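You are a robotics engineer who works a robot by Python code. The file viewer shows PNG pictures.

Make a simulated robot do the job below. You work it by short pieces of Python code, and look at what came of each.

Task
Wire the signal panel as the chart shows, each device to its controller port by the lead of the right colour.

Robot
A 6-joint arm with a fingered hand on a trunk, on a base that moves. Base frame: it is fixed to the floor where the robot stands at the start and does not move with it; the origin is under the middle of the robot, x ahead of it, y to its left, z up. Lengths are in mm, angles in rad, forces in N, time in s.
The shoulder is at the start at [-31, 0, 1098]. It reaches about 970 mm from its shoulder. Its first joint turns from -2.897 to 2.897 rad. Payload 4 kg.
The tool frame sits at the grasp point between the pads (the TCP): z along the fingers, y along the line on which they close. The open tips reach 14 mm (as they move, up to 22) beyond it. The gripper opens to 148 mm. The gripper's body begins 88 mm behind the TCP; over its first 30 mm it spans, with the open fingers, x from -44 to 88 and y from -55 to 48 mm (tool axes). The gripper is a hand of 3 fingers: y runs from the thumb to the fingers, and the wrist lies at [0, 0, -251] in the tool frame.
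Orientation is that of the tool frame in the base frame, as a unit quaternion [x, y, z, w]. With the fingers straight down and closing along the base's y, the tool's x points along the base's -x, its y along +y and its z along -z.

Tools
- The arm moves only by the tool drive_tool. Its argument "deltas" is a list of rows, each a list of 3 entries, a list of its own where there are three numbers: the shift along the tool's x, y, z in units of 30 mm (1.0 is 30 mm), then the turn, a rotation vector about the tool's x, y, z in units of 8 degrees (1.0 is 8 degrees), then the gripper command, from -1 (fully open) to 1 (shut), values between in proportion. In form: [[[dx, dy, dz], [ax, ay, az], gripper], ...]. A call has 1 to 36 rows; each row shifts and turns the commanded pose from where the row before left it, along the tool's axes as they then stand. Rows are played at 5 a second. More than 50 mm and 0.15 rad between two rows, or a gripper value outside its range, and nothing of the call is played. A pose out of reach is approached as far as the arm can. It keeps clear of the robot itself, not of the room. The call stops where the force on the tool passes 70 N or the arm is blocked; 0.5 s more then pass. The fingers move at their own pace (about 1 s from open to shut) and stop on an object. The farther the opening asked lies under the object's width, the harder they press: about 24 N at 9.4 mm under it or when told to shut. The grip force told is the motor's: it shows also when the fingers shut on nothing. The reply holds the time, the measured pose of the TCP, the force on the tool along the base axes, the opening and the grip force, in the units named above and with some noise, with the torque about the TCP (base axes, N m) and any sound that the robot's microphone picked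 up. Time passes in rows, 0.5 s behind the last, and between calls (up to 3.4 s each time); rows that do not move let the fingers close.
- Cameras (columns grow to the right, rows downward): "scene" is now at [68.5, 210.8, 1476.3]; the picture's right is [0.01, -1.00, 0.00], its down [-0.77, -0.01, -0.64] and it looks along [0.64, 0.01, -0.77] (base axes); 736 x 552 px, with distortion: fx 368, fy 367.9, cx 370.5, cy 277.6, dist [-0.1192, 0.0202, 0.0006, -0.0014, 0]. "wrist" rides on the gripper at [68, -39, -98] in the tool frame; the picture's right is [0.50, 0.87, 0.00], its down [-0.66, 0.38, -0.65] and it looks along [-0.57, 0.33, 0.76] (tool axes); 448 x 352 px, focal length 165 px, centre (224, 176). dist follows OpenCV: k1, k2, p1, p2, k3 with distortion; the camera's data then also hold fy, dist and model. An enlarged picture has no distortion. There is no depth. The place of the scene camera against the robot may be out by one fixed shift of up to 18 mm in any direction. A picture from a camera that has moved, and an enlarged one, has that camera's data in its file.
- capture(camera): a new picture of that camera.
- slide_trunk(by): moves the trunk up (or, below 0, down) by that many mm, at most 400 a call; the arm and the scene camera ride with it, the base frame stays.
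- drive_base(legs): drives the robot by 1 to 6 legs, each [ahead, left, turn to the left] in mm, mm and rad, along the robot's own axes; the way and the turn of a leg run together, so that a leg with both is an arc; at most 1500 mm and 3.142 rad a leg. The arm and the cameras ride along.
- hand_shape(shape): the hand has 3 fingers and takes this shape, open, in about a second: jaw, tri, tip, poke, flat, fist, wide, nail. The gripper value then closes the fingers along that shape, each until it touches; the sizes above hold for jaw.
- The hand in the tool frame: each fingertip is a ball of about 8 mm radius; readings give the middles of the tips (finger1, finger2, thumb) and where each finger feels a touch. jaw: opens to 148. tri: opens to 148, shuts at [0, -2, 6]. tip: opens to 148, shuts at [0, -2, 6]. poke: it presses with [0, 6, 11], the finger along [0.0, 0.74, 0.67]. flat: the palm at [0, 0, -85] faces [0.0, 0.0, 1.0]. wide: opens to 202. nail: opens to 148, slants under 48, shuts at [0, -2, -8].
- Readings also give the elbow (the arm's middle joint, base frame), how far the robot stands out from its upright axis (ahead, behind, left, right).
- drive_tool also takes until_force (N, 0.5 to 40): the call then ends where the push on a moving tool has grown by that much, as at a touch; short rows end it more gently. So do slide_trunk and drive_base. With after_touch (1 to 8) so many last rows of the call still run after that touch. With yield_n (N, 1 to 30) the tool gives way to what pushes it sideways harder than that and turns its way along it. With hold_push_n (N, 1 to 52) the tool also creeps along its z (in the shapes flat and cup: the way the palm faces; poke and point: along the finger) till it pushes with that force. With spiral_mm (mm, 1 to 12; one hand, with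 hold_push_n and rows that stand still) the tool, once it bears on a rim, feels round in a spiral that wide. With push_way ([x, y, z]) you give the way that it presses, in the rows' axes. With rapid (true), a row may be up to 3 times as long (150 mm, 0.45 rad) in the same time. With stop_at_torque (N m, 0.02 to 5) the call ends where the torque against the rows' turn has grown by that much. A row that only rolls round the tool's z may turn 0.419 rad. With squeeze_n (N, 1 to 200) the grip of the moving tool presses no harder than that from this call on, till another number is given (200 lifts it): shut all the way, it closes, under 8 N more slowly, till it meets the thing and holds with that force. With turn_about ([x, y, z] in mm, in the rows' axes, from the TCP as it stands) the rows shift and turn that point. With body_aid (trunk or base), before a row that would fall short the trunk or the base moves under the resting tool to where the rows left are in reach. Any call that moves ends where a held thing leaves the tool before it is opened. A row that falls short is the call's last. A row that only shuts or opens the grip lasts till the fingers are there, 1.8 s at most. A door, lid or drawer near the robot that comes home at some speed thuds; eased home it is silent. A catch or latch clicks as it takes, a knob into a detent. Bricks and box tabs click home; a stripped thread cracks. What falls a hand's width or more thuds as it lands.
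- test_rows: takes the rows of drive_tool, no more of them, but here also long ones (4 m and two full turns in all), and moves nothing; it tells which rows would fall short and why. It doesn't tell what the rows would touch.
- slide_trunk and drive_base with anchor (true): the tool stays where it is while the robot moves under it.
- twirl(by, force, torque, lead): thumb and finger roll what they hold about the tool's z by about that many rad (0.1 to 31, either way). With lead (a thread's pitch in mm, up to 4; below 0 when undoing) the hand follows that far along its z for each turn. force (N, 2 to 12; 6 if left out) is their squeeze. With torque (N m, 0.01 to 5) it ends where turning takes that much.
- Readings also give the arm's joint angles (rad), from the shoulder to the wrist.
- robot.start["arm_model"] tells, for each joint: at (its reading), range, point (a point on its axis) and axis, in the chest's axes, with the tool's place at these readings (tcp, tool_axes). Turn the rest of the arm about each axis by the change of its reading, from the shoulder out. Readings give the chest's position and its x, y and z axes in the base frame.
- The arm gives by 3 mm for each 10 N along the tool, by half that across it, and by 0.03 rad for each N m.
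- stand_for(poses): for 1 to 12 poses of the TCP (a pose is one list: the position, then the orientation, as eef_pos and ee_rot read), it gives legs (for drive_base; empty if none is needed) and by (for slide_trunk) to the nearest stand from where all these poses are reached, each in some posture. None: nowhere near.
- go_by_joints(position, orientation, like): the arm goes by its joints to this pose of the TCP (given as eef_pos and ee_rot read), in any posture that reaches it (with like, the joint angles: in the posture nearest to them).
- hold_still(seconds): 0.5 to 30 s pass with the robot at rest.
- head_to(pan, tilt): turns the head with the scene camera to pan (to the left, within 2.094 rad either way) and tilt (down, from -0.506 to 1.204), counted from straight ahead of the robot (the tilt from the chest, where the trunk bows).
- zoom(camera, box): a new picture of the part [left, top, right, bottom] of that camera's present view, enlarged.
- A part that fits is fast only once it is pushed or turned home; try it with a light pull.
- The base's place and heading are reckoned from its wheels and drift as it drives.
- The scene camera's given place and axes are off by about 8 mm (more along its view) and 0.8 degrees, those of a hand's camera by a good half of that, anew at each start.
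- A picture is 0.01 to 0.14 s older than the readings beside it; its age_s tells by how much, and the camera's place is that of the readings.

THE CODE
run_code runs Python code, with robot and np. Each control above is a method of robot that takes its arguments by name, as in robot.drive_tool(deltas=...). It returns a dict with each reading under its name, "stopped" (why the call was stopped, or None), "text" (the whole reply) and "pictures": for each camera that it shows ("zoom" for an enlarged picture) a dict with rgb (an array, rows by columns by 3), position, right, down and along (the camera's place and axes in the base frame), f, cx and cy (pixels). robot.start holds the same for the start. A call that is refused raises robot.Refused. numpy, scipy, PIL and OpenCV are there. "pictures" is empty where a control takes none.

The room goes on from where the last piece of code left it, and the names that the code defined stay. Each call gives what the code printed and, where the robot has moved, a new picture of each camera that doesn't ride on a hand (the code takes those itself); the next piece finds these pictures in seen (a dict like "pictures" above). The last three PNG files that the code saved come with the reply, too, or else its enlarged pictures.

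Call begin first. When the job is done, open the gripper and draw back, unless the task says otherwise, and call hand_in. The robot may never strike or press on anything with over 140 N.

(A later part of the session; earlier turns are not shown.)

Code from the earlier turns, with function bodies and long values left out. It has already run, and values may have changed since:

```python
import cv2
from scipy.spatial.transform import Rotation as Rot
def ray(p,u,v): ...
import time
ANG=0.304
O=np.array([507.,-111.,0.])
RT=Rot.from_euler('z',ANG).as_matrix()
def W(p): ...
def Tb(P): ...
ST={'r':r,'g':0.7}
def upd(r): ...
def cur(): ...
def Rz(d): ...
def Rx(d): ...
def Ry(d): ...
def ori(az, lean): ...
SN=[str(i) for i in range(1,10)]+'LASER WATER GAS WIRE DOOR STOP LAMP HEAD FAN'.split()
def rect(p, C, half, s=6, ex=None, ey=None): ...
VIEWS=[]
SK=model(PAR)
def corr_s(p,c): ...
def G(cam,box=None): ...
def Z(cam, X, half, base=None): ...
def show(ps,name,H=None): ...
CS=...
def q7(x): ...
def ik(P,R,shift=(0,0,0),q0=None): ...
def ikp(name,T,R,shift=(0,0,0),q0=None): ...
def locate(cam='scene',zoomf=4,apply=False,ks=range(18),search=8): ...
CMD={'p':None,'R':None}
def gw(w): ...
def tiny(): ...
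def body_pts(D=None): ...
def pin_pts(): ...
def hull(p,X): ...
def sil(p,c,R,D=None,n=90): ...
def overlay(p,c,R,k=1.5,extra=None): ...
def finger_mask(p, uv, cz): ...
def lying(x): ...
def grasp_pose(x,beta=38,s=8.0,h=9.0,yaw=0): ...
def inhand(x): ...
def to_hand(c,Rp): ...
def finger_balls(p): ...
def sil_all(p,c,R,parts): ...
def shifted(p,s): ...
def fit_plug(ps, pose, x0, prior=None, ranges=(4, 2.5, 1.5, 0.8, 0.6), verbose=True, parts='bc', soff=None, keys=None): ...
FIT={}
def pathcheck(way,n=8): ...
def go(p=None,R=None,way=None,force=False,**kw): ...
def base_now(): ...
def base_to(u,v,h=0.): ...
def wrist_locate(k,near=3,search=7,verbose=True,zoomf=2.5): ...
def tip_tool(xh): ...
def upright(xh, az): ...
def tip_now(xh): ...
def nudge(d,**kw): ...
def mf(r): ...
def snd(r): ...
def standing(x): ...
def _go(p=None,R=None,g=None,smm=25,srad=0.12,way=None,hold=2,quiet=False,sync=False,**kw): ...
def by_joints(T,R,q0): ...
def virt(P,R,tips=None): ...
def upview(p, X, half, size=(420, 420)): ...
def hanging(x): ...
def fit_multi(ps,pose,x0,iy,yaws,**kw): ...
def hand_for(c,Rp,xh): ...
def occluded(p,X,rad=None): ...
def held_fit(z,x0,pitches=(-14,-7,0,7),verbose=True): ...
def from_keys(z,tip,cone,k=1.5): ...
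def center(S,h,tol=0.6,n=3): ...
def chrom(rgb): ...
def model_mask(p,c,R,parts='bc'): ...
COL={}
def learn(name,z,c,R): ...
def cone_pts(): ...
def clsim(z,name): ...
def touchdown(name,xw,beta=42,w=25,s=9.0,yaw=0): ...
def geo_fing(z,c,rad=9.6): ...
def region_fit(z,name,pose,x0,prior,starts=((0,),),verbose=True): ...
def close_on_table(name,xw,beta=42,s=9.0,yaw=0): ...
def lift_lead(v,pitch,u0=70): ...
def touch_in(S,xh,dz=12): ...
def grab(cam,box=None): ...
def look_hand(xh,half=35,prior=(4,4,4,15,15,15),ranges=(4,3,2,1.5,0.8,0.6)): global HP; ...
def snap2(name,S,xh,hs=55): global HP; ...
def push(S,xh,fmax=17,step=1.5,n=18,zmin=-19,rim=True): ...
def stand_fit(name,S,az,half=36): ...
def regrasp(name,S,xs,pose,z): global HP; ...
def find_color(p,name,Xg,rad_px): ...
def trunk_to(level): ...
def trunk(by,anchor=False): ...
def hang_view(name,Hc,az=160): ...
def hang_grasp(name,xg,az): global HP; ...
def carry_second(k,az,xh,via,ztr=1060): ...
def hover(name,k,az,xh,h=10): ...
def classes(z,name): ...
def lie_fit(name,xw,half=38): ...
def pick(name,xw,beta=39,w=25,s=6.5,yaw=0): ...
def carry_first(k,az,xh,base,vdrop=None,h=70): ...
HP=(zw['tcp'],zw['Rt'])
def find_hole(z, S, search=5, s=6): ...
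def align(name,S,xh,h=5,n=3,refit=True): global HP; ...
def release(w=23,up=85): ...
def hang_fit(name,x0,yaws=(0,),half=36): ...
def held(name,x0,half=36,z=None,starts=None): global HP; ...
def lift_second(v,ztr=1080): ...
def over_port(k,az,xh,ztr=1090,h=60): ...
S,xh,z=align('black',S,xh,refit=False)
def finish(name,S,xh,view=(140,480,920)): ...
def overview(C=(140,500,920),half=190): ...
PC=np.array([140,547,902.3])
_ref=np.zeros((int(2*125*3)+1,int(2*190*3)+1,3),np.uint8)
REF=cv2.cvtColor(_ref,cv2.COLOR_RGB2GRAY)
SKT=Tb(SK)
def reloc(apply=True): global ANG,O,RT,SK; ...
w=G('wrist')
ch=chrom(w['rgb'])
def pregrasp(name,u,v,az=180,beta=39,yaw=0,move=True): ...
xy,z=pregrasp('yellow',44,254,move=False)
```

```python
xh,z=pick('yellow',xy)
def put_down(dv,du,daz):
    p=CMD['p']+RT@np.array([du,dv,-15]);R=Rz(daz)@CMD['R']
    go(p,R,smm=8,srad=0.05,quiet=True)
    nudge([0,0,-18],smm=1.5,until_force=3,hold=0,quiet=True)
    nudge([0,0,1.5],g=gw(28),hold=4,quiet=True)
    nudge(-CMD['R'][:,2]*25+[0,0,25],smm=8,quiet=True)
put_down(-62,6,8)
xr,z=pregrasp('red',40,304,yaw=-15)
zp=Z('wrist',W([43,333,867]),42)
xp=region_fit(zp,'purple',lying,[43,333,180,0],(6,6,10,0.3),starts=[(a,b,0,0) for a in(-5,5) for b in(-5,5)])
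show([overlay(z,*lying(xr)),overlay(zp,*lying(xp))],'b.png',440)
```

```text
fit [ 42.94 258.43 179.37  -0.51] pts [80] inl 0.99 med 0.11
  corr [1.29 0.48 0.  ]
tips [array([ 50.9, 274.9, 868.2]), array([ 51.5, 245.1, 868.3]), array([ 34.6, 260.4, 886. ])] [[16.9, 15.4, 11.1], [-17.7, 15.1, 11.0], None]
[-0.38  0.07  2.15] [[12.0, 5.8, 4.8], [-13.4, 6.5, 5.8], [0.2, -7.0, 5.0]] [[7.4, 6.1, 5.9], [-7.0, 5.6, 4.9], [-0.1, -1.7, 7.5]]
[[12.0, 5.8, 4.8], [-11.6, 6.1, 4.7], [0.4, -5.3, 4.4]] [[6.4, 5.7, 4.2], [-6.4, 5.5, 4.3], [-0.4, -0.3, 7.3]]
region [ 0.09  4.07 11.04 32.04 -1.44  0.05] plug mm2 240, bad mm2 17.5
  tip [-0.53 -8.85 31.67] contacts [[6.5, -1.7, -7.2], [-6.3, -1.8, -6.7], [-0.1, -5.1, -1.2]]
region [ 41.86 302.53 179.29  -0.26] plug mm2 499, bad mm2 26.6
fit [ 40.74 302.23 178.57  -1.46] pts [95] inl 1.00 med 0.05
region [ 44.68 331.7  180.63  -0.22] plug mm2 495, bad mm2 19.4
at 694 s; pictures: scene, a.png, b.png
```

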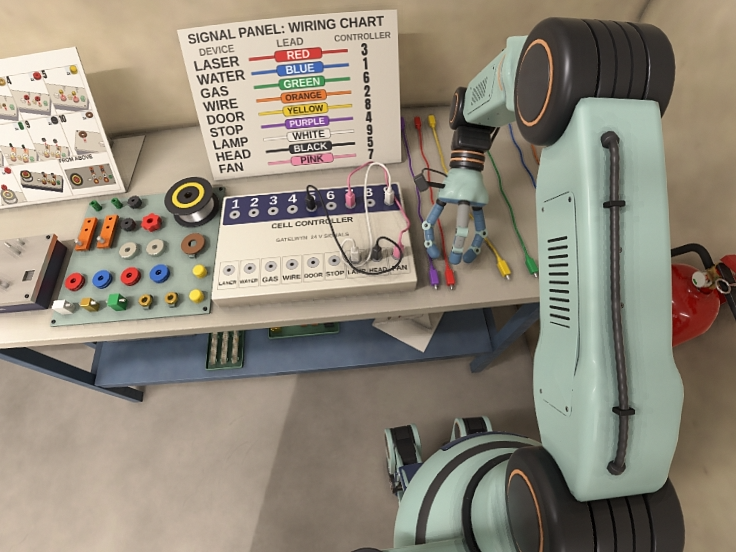

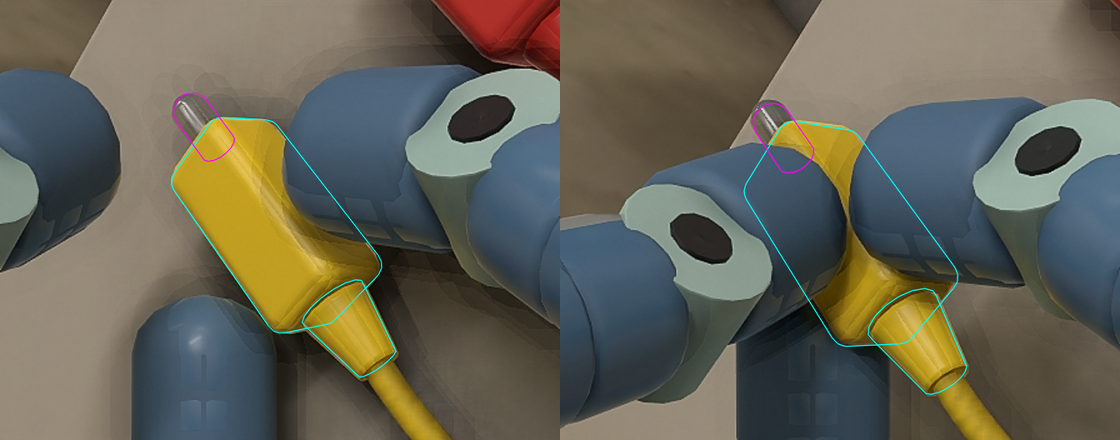

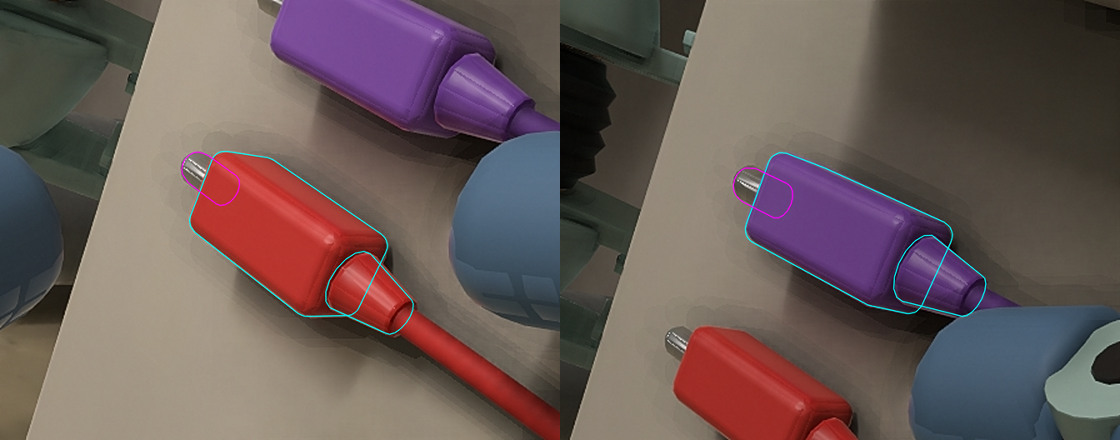

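```python
Pg,Rg=grasp_pose(xr,beta=48,s=21,yaw=-15);Pg=Pg+RT@np.array([0,-1.5,0])
go(Pg+[0,0,22],Rg,g=gw(18),smm=6,hold=4,quiet=True)
r=go(Pg+[0,0,-5],smm=2,until_force=3,hold=0,quiet=True)
p,R=cur();print('tips',[Tb(p+R@np.array(t)).round(1) for t in r['fingertips']],r.get('touch'))
z1=Z('wrist',lying(xr)[0],55)
r=nudge([0,0,-1],g=1.0,hold=8,squeeze_n=6,quiet=True);print(r['fingertips'],r.get('touch'))
z2=Z('wrist',lying(xr)[0],55)
show([z1,z2],'a.png',440)
```

```text
tips [array([ 64. , 313.7, 868.6]), array([ 57.9, 286.7, 868.8]), array([ 42.7, 305.1, 885.5])] [[10.9, 10.8, 15.5], [-10.1, 11.1, 14.9], None]
[[7.6, 2.6, 5.2], [-8.6, 4.4, 4.6], [0.2, -7.7, 5.1]] [[4.5, 2.1, 7.4], [-4.5, 3.3, 9.3], [-1.1, -3.6, 10.1]]
at 702 s; pictures: scene, a.png
```

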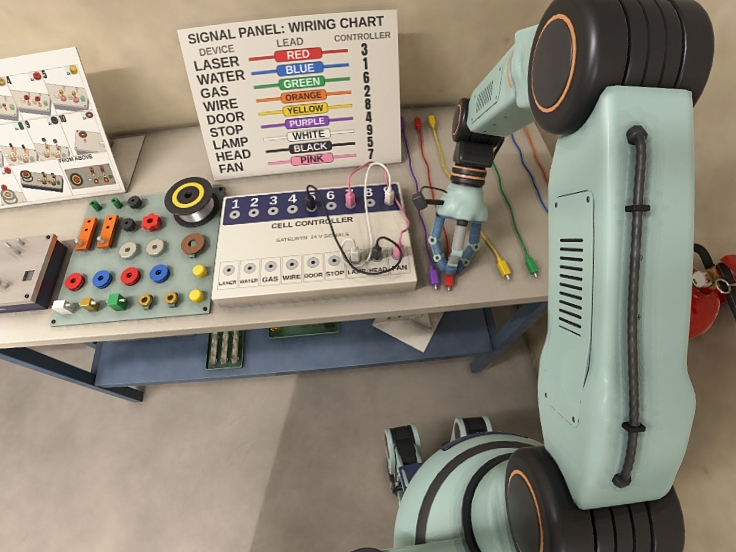

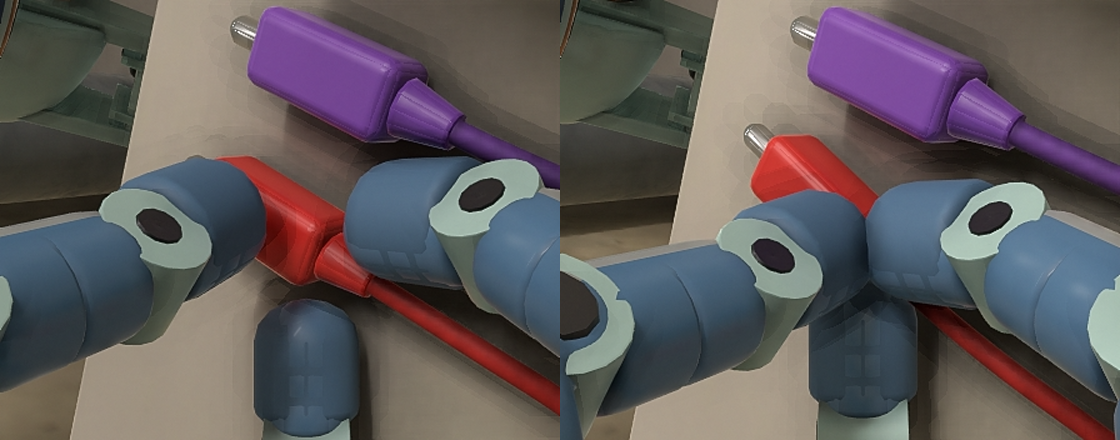

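```python
nudge([0,0,4],smm=2,hold=0,quiet=True)
go(CMD['p']+RT@np.array([8,-56,0]),Rz(20)@CMD['R'],smm=5,srad=0.04,quiet=True)
nudge([0,0,-8],smm=1.5,until_force=3,hold=0,quiet=True)
nudge([0,0,1.5],g=gw(26),hold=4,quiet=True)
nudge(-CMD['R'][:,2]*25+[0,0,25],smm=8,quiet=True)
xp,z=pregrasp('purple',44,331.7,yaw=-27,beta=42)
learn('purple',z,*lying(xp))
show([G('wrist'),overlay(z,*lying(xp))],'a.png',440)
```

```text
region [ 44.1  331.78 180.68  -0.16] plug mm2 475, bad mm2 24.1
fit [ 44.04 331.91 179.83  -0.27] pts [93] inl 0.97 med 0.06
colour purple [0.45 0.65 4.76] [0.05 0.08 0.23]
at 714 s; pictures: scene, a.png
```

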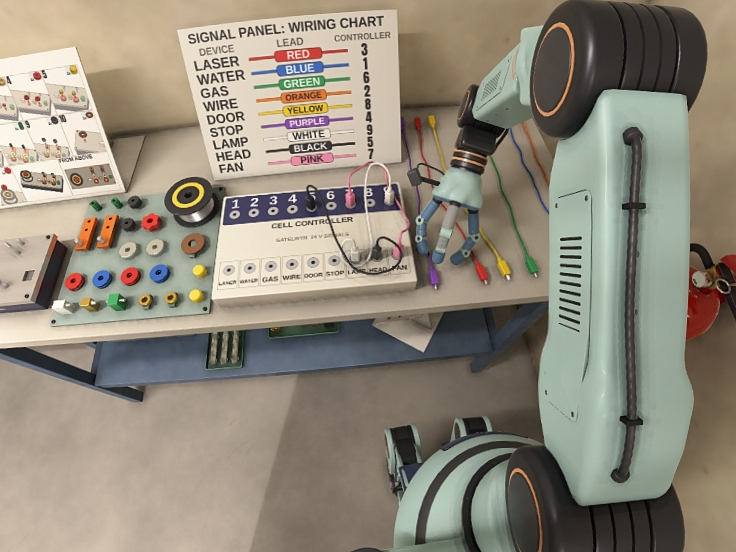

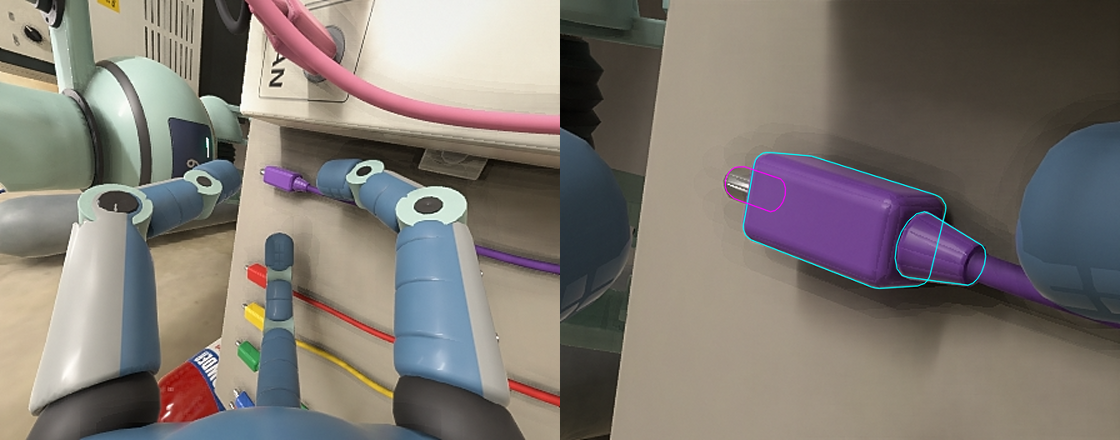

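```python
xh,z=pick('purple',xp,beta=42,w=29,s=3.5,yaw=-27)
put_down(-24,4,16)
xp,z=pregrasp('purple',50,308,az=169)
show([G('wrist'),overlay(z,*lying(xp))],'b.png',440)
```

```text
fit [ 44.44 331.95 179.77  -0.4 ] pts [84] inl 1.00 med 0.08
  corr [-1.5   0.03  0.  ]
tips [array([ 54.8, 344.1, 868.5]), array([ 41.1, 317.7, 869.1]), array([ 32.8, 339.1, 887.6])] [[14.0, 12.8, 7.8], [-15.4, 13.0, 10.1], None]
[ 0.14 -0.52  3.7 ] [[12.8, 5.3, 5.4], [-13.5, 6.2, 5.7], [-0.1, -5.9, 5.2]] [[6.7, 7.2, 3.4], [-7.8, 4.6, 6.5], [-0.1, -3.2, 9.6]]
[[12.1, 5.3, 4.9], [-13.5, 6.2, 5.7], [0.3, -5.2, 4.1]] [[7.4, 7.0, 5.3], [-7.7, 5.8, 5.6], [-0.3, -0.3, 7.3]]
region [-0.96  7.09  9.52 46.9  -2.46  0.24] plug mm2 280, bad mm2 15.1
  tip [ -2.   -10.67  26.14] contacts [[8.6, -2.7, -3.7], [-6.4, -3.3, -2.0], [1.2, -6.2, 3.3]]
region [ 48.07 305.39 179.06  -0.19] plug mm2 496, bad mm2 19.7
fit [ 47.94 305.35 178.25  -0.38] pts [95] inl 1.00 med 0.04
at 738 s; pictures: scene, a.png, b.png
```

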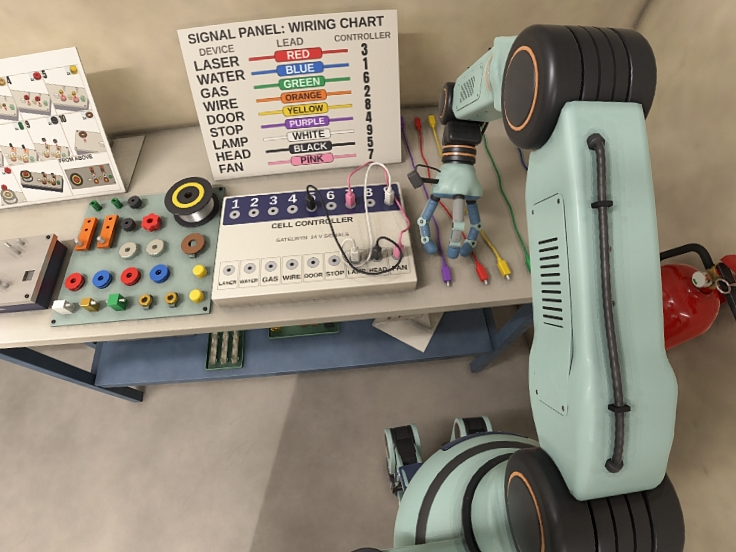

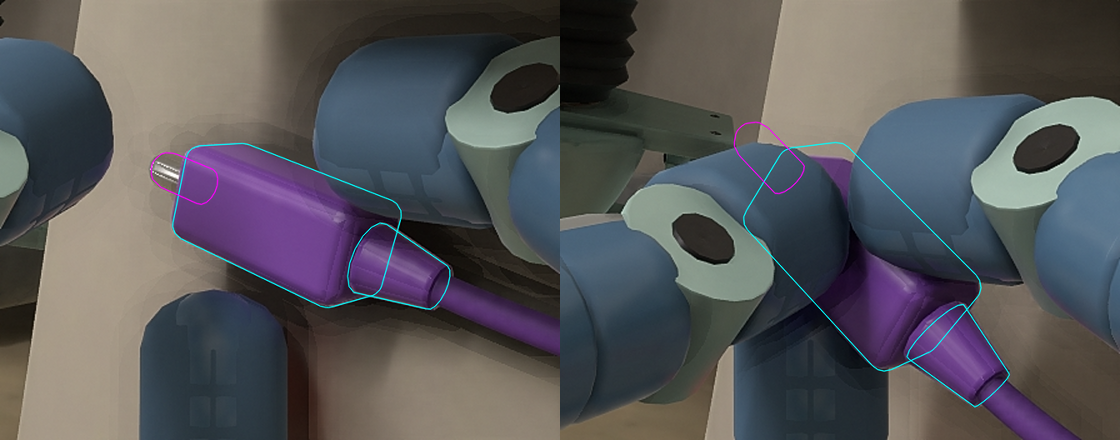

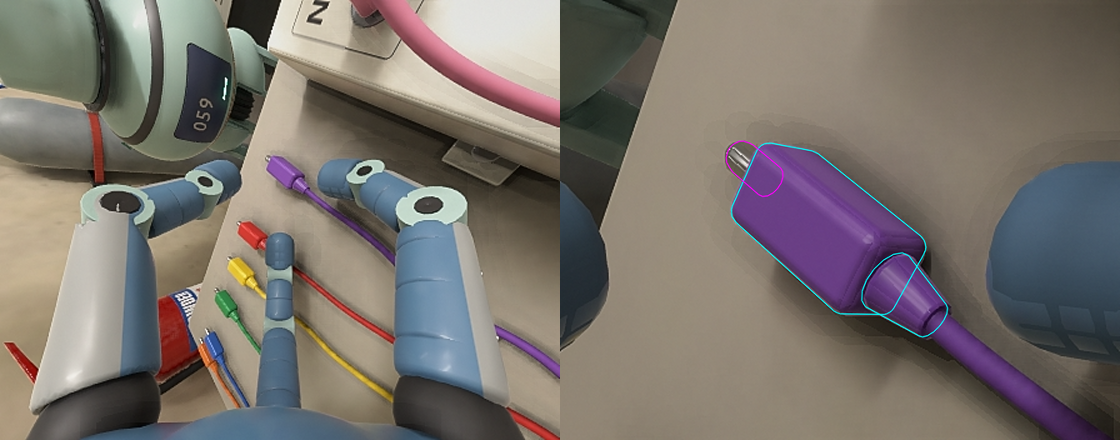

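```python
xh,z=pick('purple',xp,yaw=-7)
assert abs(xh[3]-33)<12 and 7<xh[2]<17, xh
lift_lead(305,32,u0=50)
k=SN.index('STOP')
carry_first(k,135,xh,(-440,290),vdrop=505,h=85)
xh,z=held('purple',xh)
show([overlay(z,*inhand(xh)),G('wrist')],'b.png',440)
```

```text
fit [ 49.67 307.74 177.66   0.28] pts [76] inl 0.96 med 0.09
  corr [0.36 2.41 0.  ]
tips [array([ 58.2, 321.6, 868.3]), array([ 53.4, 291.5, 868.1]), array([ 40.1, 309.8, 888.2])] [[16.5, 14.2, 10.1], [-19.0, 15.2, 10.9], None]
[-0.09  1.15  2.88] [[11.7, 4.7, 6.3], [-12.7, 4.6, 6.1], [-0.2, -7.1, 4.9]] [[6.1, 4.6, 6.1], [-7.6, 4.8, 6.6], [0.5, -2.3, 7.6]]
[[11.3, 6.7, 5.9], [-12.6, 5.8, 6.4], [-0.4, -5.3, 3.8]] [[6.6, 5.5, 6.0], [-8.3, 6.4, 5.9], [-0.2, -1.0, 8.7]]
region [-1.    2.77 13.12 37.17 -2.45  1.3 ] plug mm2 220, bad mm2 15.9
  tip [ -2.04 -11.93  32.51] contacts [[7.7, -1.6, -8.1], [-7.2, -0.9, -8.1], [1.1, -5.1, -1.7]]
T=[ 167.   303.9 1329.8] F=[-0.2 -0.1 -0.1] w=6.8 q=[-0.12, -0.18, 0.0, 1.48, -0.18, 1.18, 0.31] err=3.2mm 0.1deg  [] []
base (array([-436.79,  288.43]), np.float64(0.002698360108660258)) None
T=[ -76.2  377.5 1318.5] F=[ 0.1  0.7 -0.4] w=6.8 q=[-0.65, -0.21, 0.0, 1.57, -0.61, 1.57, 1.4] err=128.8mm 0.4deg  [] ["out of reach, approached as far as the arm can: row 9 (row 9: the arm would meet the robot's body; short by 10.0 mm and 0.0 rad)"]
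T=[  77.2  517.  1020. ] F=[ 0.1 -0.1 -0.2] w=6.9 q=[-0.68, 0.46, 0.0, 1.6, -0.89, 1.04, 1.97] err=2.1mm 0.4deg  [] []
region [-0.37  3.03 11.47 42.56  0.07  0.02] plug mm2 232, bad mm2 21.3
  tip [ -0.35 -13.44  29.41] contacts [[7.0, -0.9, -6.4], [-7.8, -1.1, -6.4], [0.6, -4.9, 0.2]]
at 778 s; pictures: scene, a.png, b.png
```

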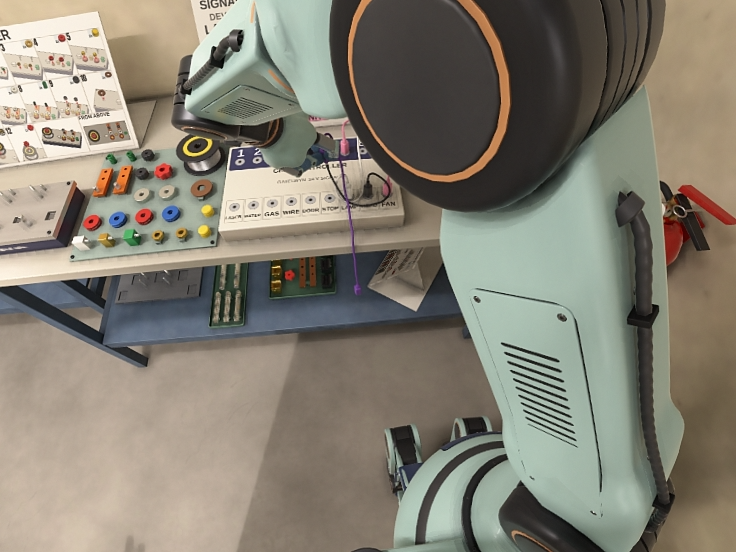

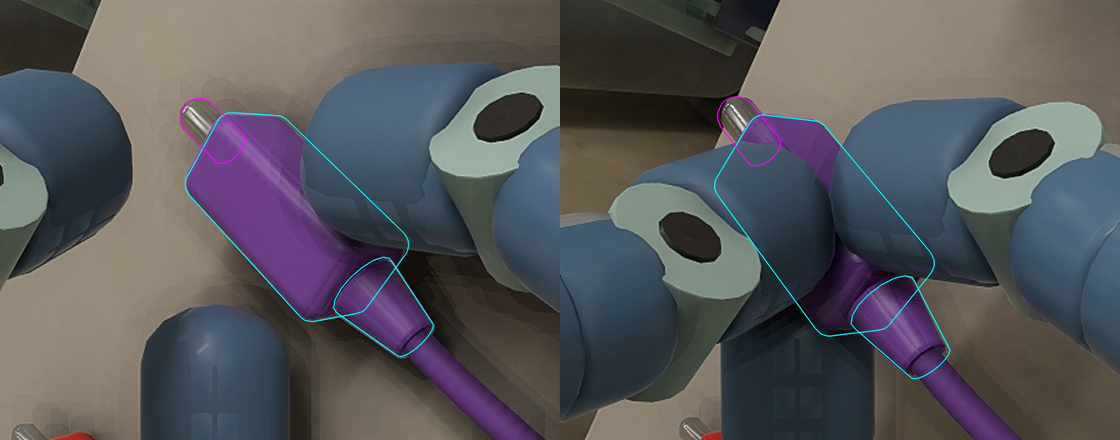

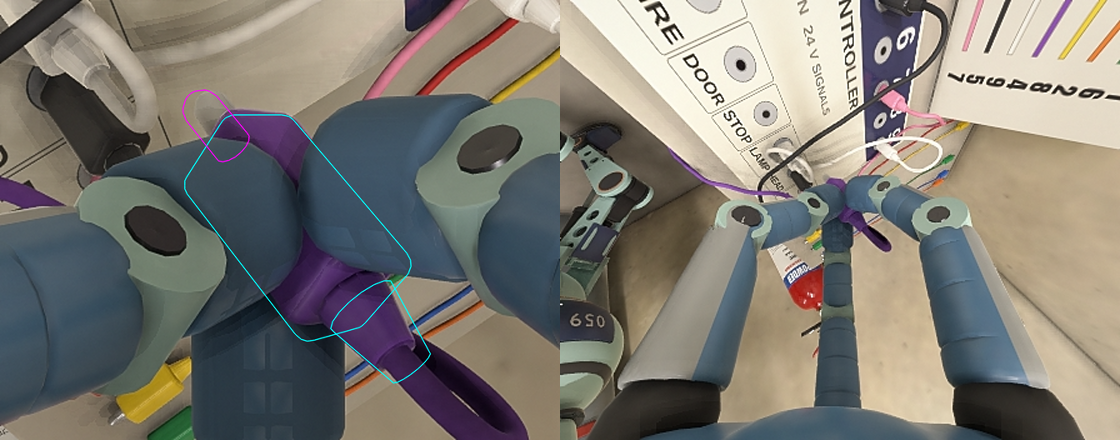

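```python
def held(name,x0,half=36,z=None,starts=None,verbose=True):
    global HP
    HP=cur()
    if z is None: z=Z('wrist',inhand(x0)[0],half)
    HP=(z['tcp'],z['Rt']);ft=np.array(ST['r']['fingertips']);xc=(ft[0,0]+ft[1,0])/2+0.2
    x0=np.array(x0,float);x0[0]=xc;x0[4:]=0;seeds=[x0]
    if name!='black':
        st=[(0,0,0,a,0,0) for a in (-10,-4,0,6)]+[(0,2,-2,-6,0,0),(0,-2,2,-6,0,0),(0,-2,3,4,0,0)]
        xr=region_fit(z,name,inhand,x0,(0.6,5,5,15,2,2.5),starts=st,verbose=False);seeds=[xr,x0]
    best=None
    for s in seeds:
        for d in [(0,0,0,0),(0,1.2,0,0),(0,1,2,0),(0,1.5,1,-4),(0,2,2,-3),(0,0,0,-4),(0,-1,-1,2),(0,2.5,0,-2),(0,1,3.5,-6)]:
            x=s+np.r_[d,0,0];x[0]=xc;x[4:]=0
            x=fit_plug([z],inhand,x,prior=(0.5,2,2,5,1.5,1.5),ranges=(1.2,0.8,0.6),parts='bcp',verbose=False)
            sc=FIT['inl']*FIT['n']-0.5*(1-FIT['inl'])*FIT['n']
            if name!='black':
                pl,fg=classes(z,name);m=model_mask(z,*inhand(x))>127;gf=geo_fing(z,inhand(x)[0]);k2=(z['f']/140)**2
                sc+=0.25*((pl&m).sum()-(m&~pl&~gf).sum())/k2
            if best is None or sc>best[0]: best=(sc,x,FIT['n'],FIT['inl'])
    x=best[1];Rp=Rx(x[3])@Ry(x[4]);t=ST['r'].get('touch') or [None]*3
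    if verbose: print('held',x,'n %d inl %.2f'%best[2:],'tip',tip_tool(x)[0],'contacts',[None if a is None else (Rp.T@(np.array(a)+[0.2,0.5,0]-x[:3])).round(1).tolist() for a in t])
    return x,z
t0=time.time();xh,z=held('purple',[0,4,12,36,0,0],z=z);print(time.time()-t0)
show([overlay(z,*inhand(xh)),clsim(z,'purple')],'a.png',440)
```

```text
held [-1.01  2.97 13.8  35.17 -1.87  1.19] n 57 inl 0.93 tip [ -1.8  -11.05  33.7 ] contacts [[7.1, -1.5, -8.5], [-7.7, -1.8, -8.1], [0.9, -6.3, -2.3]]
1.746781349182129
at 778 s; pictures: a.png
```

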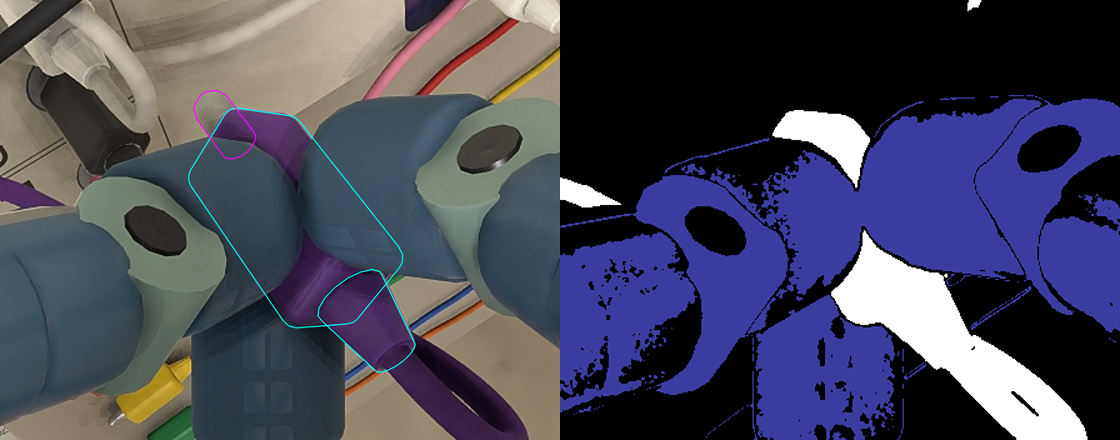

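```python
S,xh=hover('purple',k,135,xh,h=10)
S,xh,z=align('purple',S,xh,refit=False)
t=touch_in(S,xh)
snap2('purple',S,xh)
```

```text
sockets ['6', '8', 'DOOR', 'STOP'] shift [-2.12  0.02 -0.93] yaw -1.8 mrad rms 0.18
held [-1.17  3.11 13.88 36.34 -1.32  0.82] n 54 inl 0.93 tip [ -1.73 -11.32  33.49] contacts [[7.2, -2.3, -8.5], [-6.5, -2.3, -7.7], [1.9, -6.6, -2.1]]
sockets ['6', 'DOOR', 'STOP', 'WIRE'] shift [-1.56  2.   -1.4 ] yaw -0.1 mrad rms 0.29
  corr [-3.14  1.32 -8.98] score 0.95
  corr [ 0.04 -0.27 -0.6 ] score 0.92
touch at [-2.44  1.79 -1.85] [-0.5, -0.5, 0.5] True
at 787 s; pictures: scene, a.png
```

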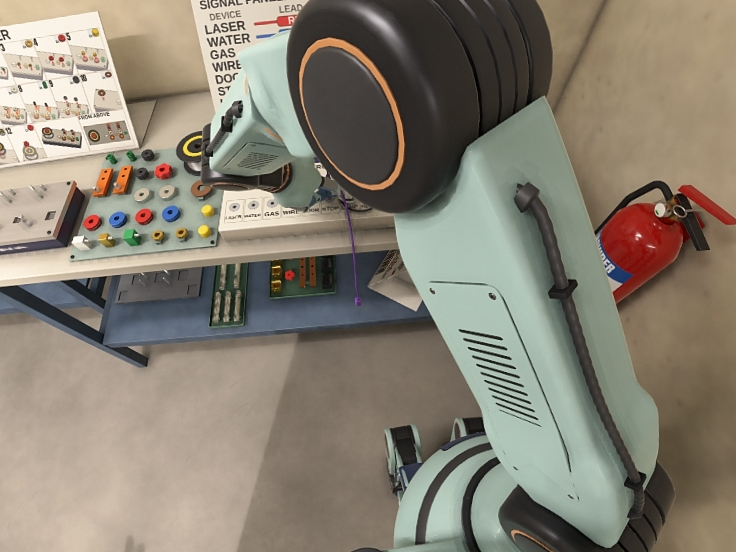

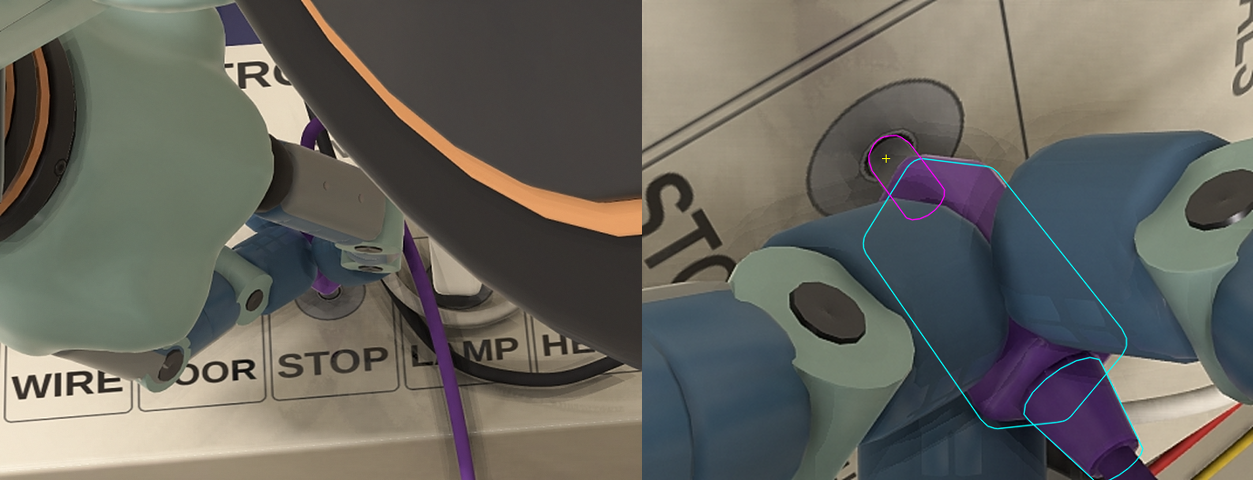

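```python
def hang_scene(name,vg):
    b,_=base_now()
    go(W([-95,vg+90,1080]),ori(155,25),smm=15,g=gw(60),quiet=True)
    upd(robot.hold_still(seconds=0.5))
    Hg=W([-25,vg,630]);z=Z('wrist',Hg,130);uv,sz=find_color(z,name,Hg,200)
    o,d=ray(z,*uv);Hc=o+d*(626-o[2])/d[2];print('hang',Tb(Hc),sz)
    im=np.asarray(z['rgb']).copy();cv2.circle(im,(int(uv[0]),int(uv[1])),18,(255,255,0),1)
    return Hc,im
def hang_near(name,Hc):
    t=Tb(Hc);R_=ori(150,25)
    go(W([-100,t[1]+20,1040]),R_,quiet=True);trunk(-200)
    go(W([-100,t[1]+20,740]),R_,quiet=True)
    go(Hc-R_@np.array([0,5,70]),R_,hold=3,quiet=True)
    z=Z('wrist',Hc,70);uv,sz=find_color(z,name,Hc,170);o,d=ray(z,*uv);Hc=o+d*((Hc-o)@d)
    return hang_fit(name,np.r_[Tb(Hc),0,0,150],(-30,-10,10,30),48)
if finish('purple',S,xh):
    Hc,im=hang_scene('purple',465)
    show([G('wrist'),im],'a.png',440)
```

```text
T=[ 70.9 520.8 925.1] F=[-1.2  1.2  8.8] w=7.3 q=[-0.67, 0.6, 0.0, 1.65, -0.98, 0.92, 2.13] err=4.4mm 0.4deg  ['heard: snap'] []
-2.5:2 -2.4:4 -3.5:5 -4.6:6 -4.3:8 -4.6:11 -6.0:12 -9.6:9* -10.4:10 -9.9:14 | tip [-2.   2.6 -9.9] F [ 0.3 -0.  13.5] [[11.5, 5.0, 5.6], [-13.4, 5.4, 5.7], [0.2, -3.1, 2.5]] SNAP
opened [-0.1  0.1 -0.1] 23.4 None
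hang [-27.83 456.05 626.  ] 12.384499
at 810 s; pictures: scene, a.png
```

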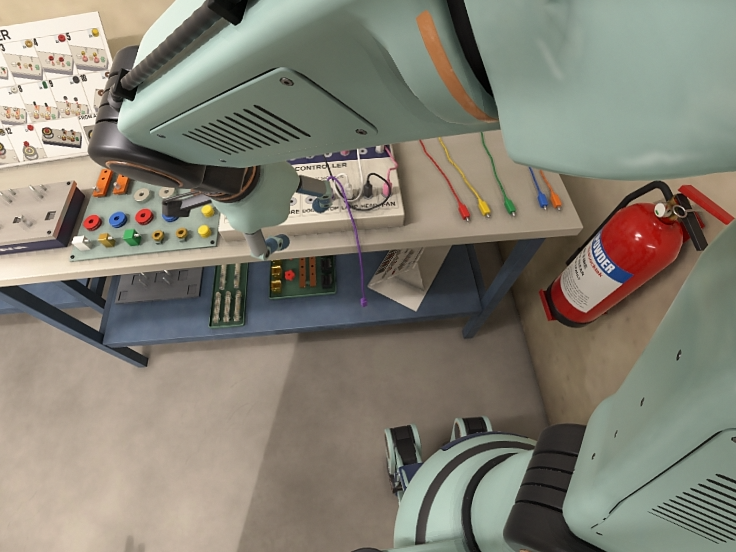

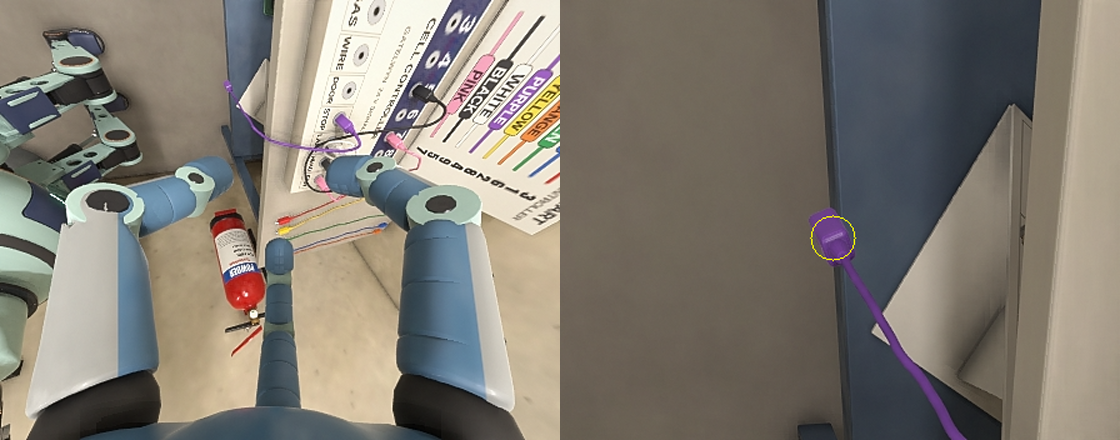

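```python
def face_az(y):
    a=(y-115)%90+115
    return float(np.clip(a,135,175))
xg,z=hang_near('purple',Hc)
show([overlay(z,*hanging(xg))],'b.png',352)
assert FIT['inl']>0.8
print('az',face_az(xg[5]))
xh=hang_grasp('purple',xg,face_az(xg[5]))
```

```text
trunk [-46.0, 270.0] [-98.05 476.2  841.3 ] None
fit [-26.42 456.08 623.48   1.88   2.08 108.34] pts [91] inl 1.00 med 0.05
az 175.0
fit [-18.19 456.25 623.48   0.88   0.17 111.17] pts [95] inl 0.99 med 0.01
  in hand [ 3.61  9.42 14.56]
fit [-12.25 459.53 621.9    2.89   2.42  76.48] pts [76] inl 1.00 med 0.07
  in hand [ 2.79  8.46 13.85]
[[10.6, 3.8, 5.2], [-12.8, 5.1, 5.8], [-0.3, -2.3, 2.7]] [[6.3, 4.1, 4.8], [-7.9, 4.6, 4.5], [0.0, 3.6, 4.7]]
held [-1.94  7.75 12.27 22.72 -2.36  0.09] n 49 inl 0.94 tip [-2.94 -1.65 34.71] contacts [[8.2, -5.8, -6.0], [-6.0, -5.4, -5.9], [1.9, -6.3, -5.7]]
at 830 s; pictures: scene, b.png, a.png
```

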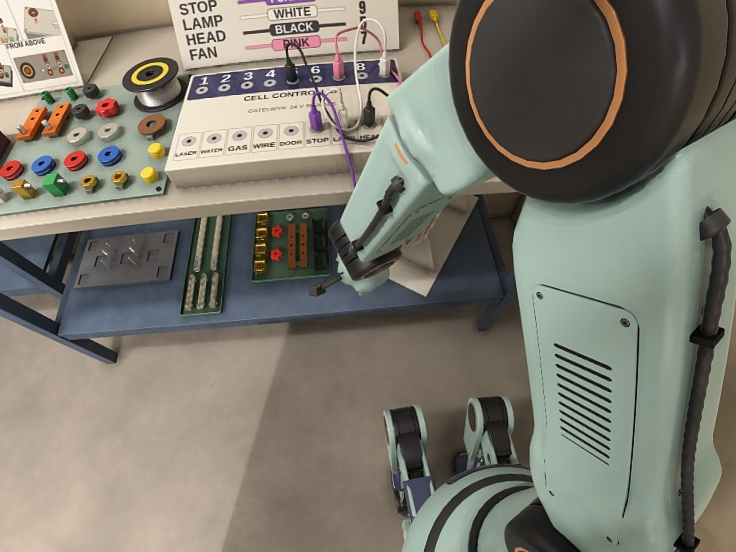

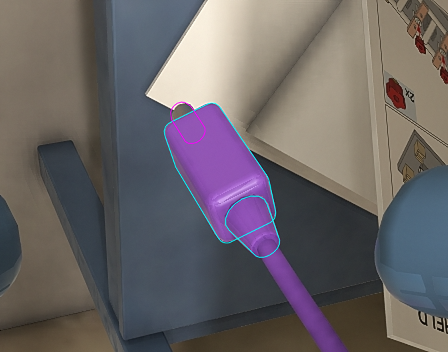

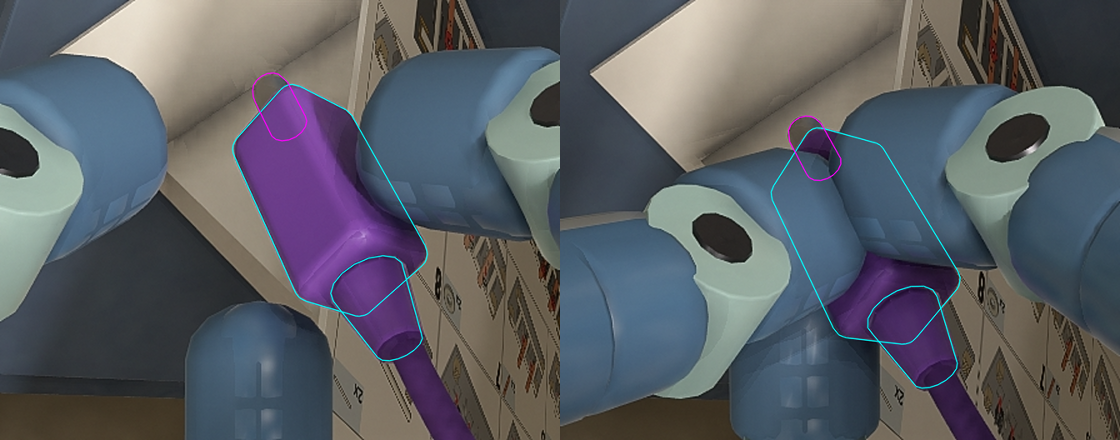

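```python
go(g=gw(48),hold=4,quiet=True)
R_=CMD['R'];th=-R_[:,1].copy();th[2]=0;th/=np.linalg.norm(th)
nudge(th*35+[0,0,20],smm=8,hold=8,quiet=True)
upd(robot.hold_still(seconds=2))
xg,z=hang_fit('purple',xg+[0,0,0,0,0,0],(-30,-10,10,30),48)
XH2=np.array([0.4,2.2,12,29,0,0.])
print('az',face_az(xg[5]))
xh=hang_grasp('purple',xg,face_az(xg[5]))
```

```text
fit [-26.65 456.58 623.26   3.2    3.1   77.47] pts [93] inl 1.00 med 0.05
az 167.4674792476767
fit [-26.81 456.21 623.07   3.84   2.68  76.33] pts [98] inl 0.94 med 0.05
  in hand [ 0.75  1.2  10.91]
fit [-26.91 456.36 624.89   3.82   3.08  76.88] pts [97] inl 0.93 med 0.05
  in hand [ 0.19  0.94 10.95]
[[11.8, 5.7, 4.8], [-13.3, 8.2, 5.2], [0.6, -8.8, 5.3]] [[5.9, 6.7, 5.1], [-8.6, 6.8, 5.0], [-0.1, -5.0, 7.1]]
held [-1.85  2.56 10.77 20.34 -0.97 -0.49] n 58 inl 0.90 tip [-2.26 -5.9  33.6 ] contacts [[7.8, 2.4, -7.1], [-6.7, 2.4, -6.9], [1.9, -7.9, -1.0]]
at 848 s; pictures: scene, a.png
```

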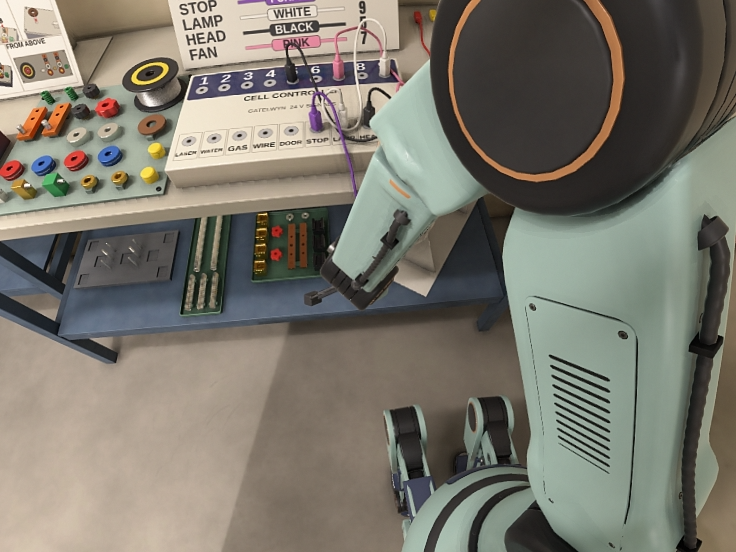

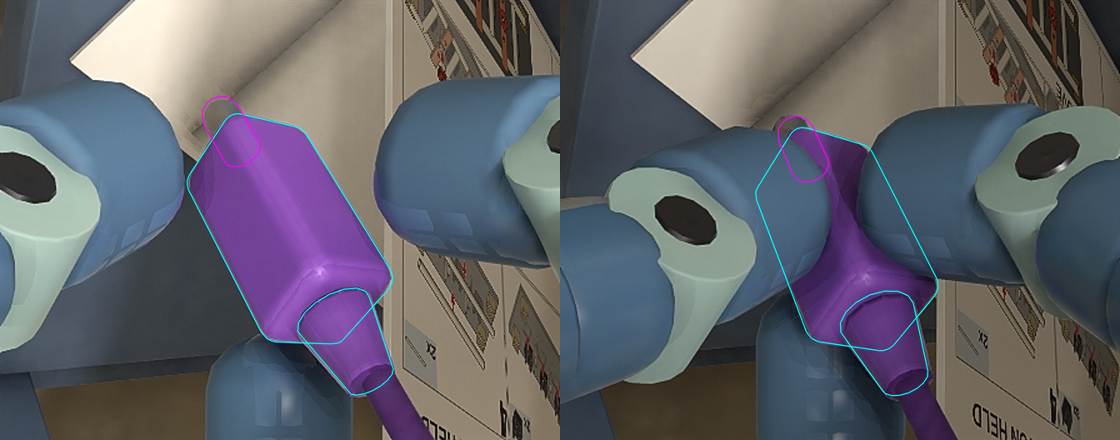

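```python
k=SN.index('4')
lift_second(455)
base_to(-340,290)
go(W([110,455,1160]),ori(125,20),smm=12,srad=0.08,quiet=True)
go(W([190,465,1160]),ori(100,20),smm=10,srad=0.08)
base_to(-340,400)
over_port(k,50,xh,ztr=1140)
xh,z=held('purple',xh)
show([overlay(z,*inhand(xh)),G('wrist')],'a.png',440)
```

```text
trunk [-246.0, 70.0] [ -91.48  456.3  1079.5 ] None
base (array([-340.8 ,  290.34]), np.float64(-0.0023016398913397462)) None
T=[ 189.   465.7 1158.7] F=[ 0.1 -0.  -0.2] w=10.5 q=[-0.48, 0.51, 0.0, 0.96, -0.41, 1.64, 1.87] err=1.8mm 0.4deg  [] []
base (array([-341.91,  401.11]), np.float64(0.0016983601086602573)) None
Traceback (most recent call last):
  File "code103", line 8, in <module>
    over_port(k,50,xh,ztr=1140)
    ~~~~~~~~~^^^^^^^^^^^^^^^^^^
  File "code88", line 9, in over_port
    go(P2,Ri,smm=10,srad=0.08,quiet=True)
    ~~^^^^^^^^^^^^^^^^^^^^^^^^^^^^^^^^^^^
  File "code33", line 19, in go
    if mg<0.03 and not force: raise RuntimeError(f'path check failed, margin {mg:.2f} q={x}')
                              ^^^^^^^^^^^^^^^^^^^^^^^^^^^^^^^^^^^^^^^^^^^^^^^^^^^^^^^^^^^^^^^
RuntimeError: path check failed, margin -0.19 q=[-0.42  0.97  0.13 -0.27  2.19  2.57]
at 864 s; pictures: scene
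```

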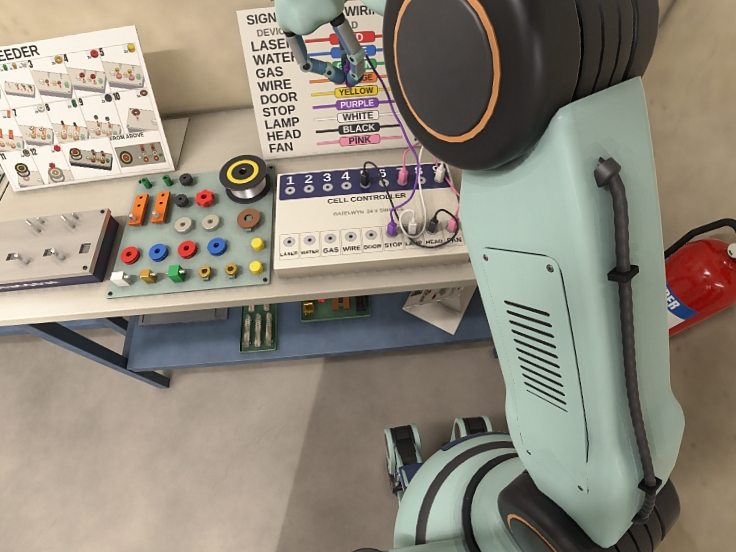

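```python
go(W([160,580,1120]),ori(95,20),smm=10,quiet=True)
base_to(-300,420)
over_port(k,50,xh,ztr=1060)
xh,z=held('purple',xh)
show([overlay(z,*inhand(xh)),G('wrist')],'a.png',440)
```

```text
base (array([-299.41,  414.74]), np.float64(0.002698360108660258)) None
T=[210.  588.8 995.5] F=[-0.4  0.   0. ] w=10.7 q=[-0.4, 0.69, 0.0, 1.1, -0.23, 1.53, 2.73] err=0.5mm 0.2deg  [] []
held [-1.41  3.5   9.95 19.07 -0.99 -1.01] n 49 inl 0.96 tip [-1.83 -4.45 32.96] contacts [[7.5, 0.1, -4.9], [-7.2, 1.3, -5.9], [2.3, -7.2, -1.8]]
at 872 s; pictures: scene, a.png
```

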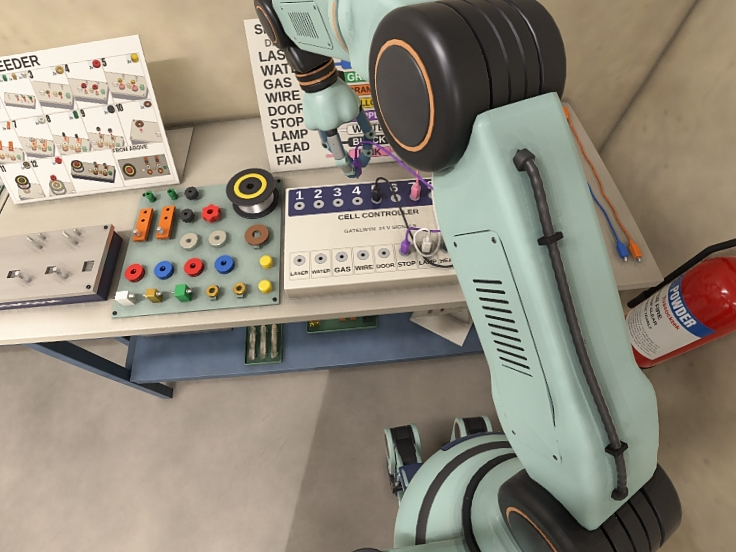

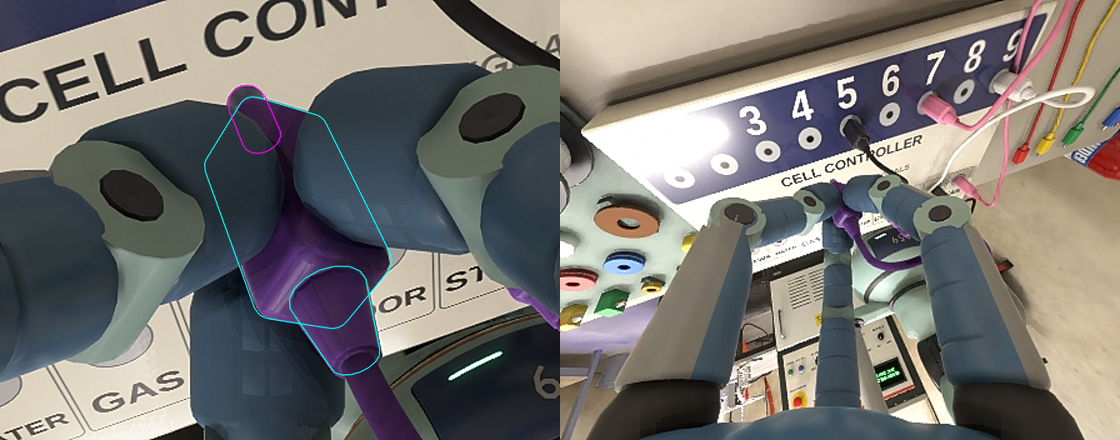

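```python
S,xh=hover('purple',k,50,xh,h=10)
S,xh,z=align('purple',S,xh,refit=False)
t=touch_in(S,xh)
snap2('purple',S,xh)
```

```text
sockets ['1', '2', '3', '4', '6'] shift [0.6  1.31 0.31] yaw 5.4 mrad rms 0.13
held [-1.4   3.45  9.98 19.49 -0.93 -1.2 ] n 50 inl 0.96 tip [-1.79 -4.67 32.93] contacts [[6.5, 0.7, -6.0], [-6.0, 1.1, -5.9], [1.0, -6.9, -1.6]]
sockets ['1', '4', '6', 'DOOR', 'WATER'] shift [ 1.74 -0.86  0.01] yaw 4.3 mrad rms 0.23
  corr [-0.7   0.55 -9.06] score 0.97
  corr [0.71 0.29 0.21] score 0.96
touch at [-3.05  1.51 -3.46] [0.3, -0.2, 0.0] True
at 880 s; pictures: scene, a.png
```

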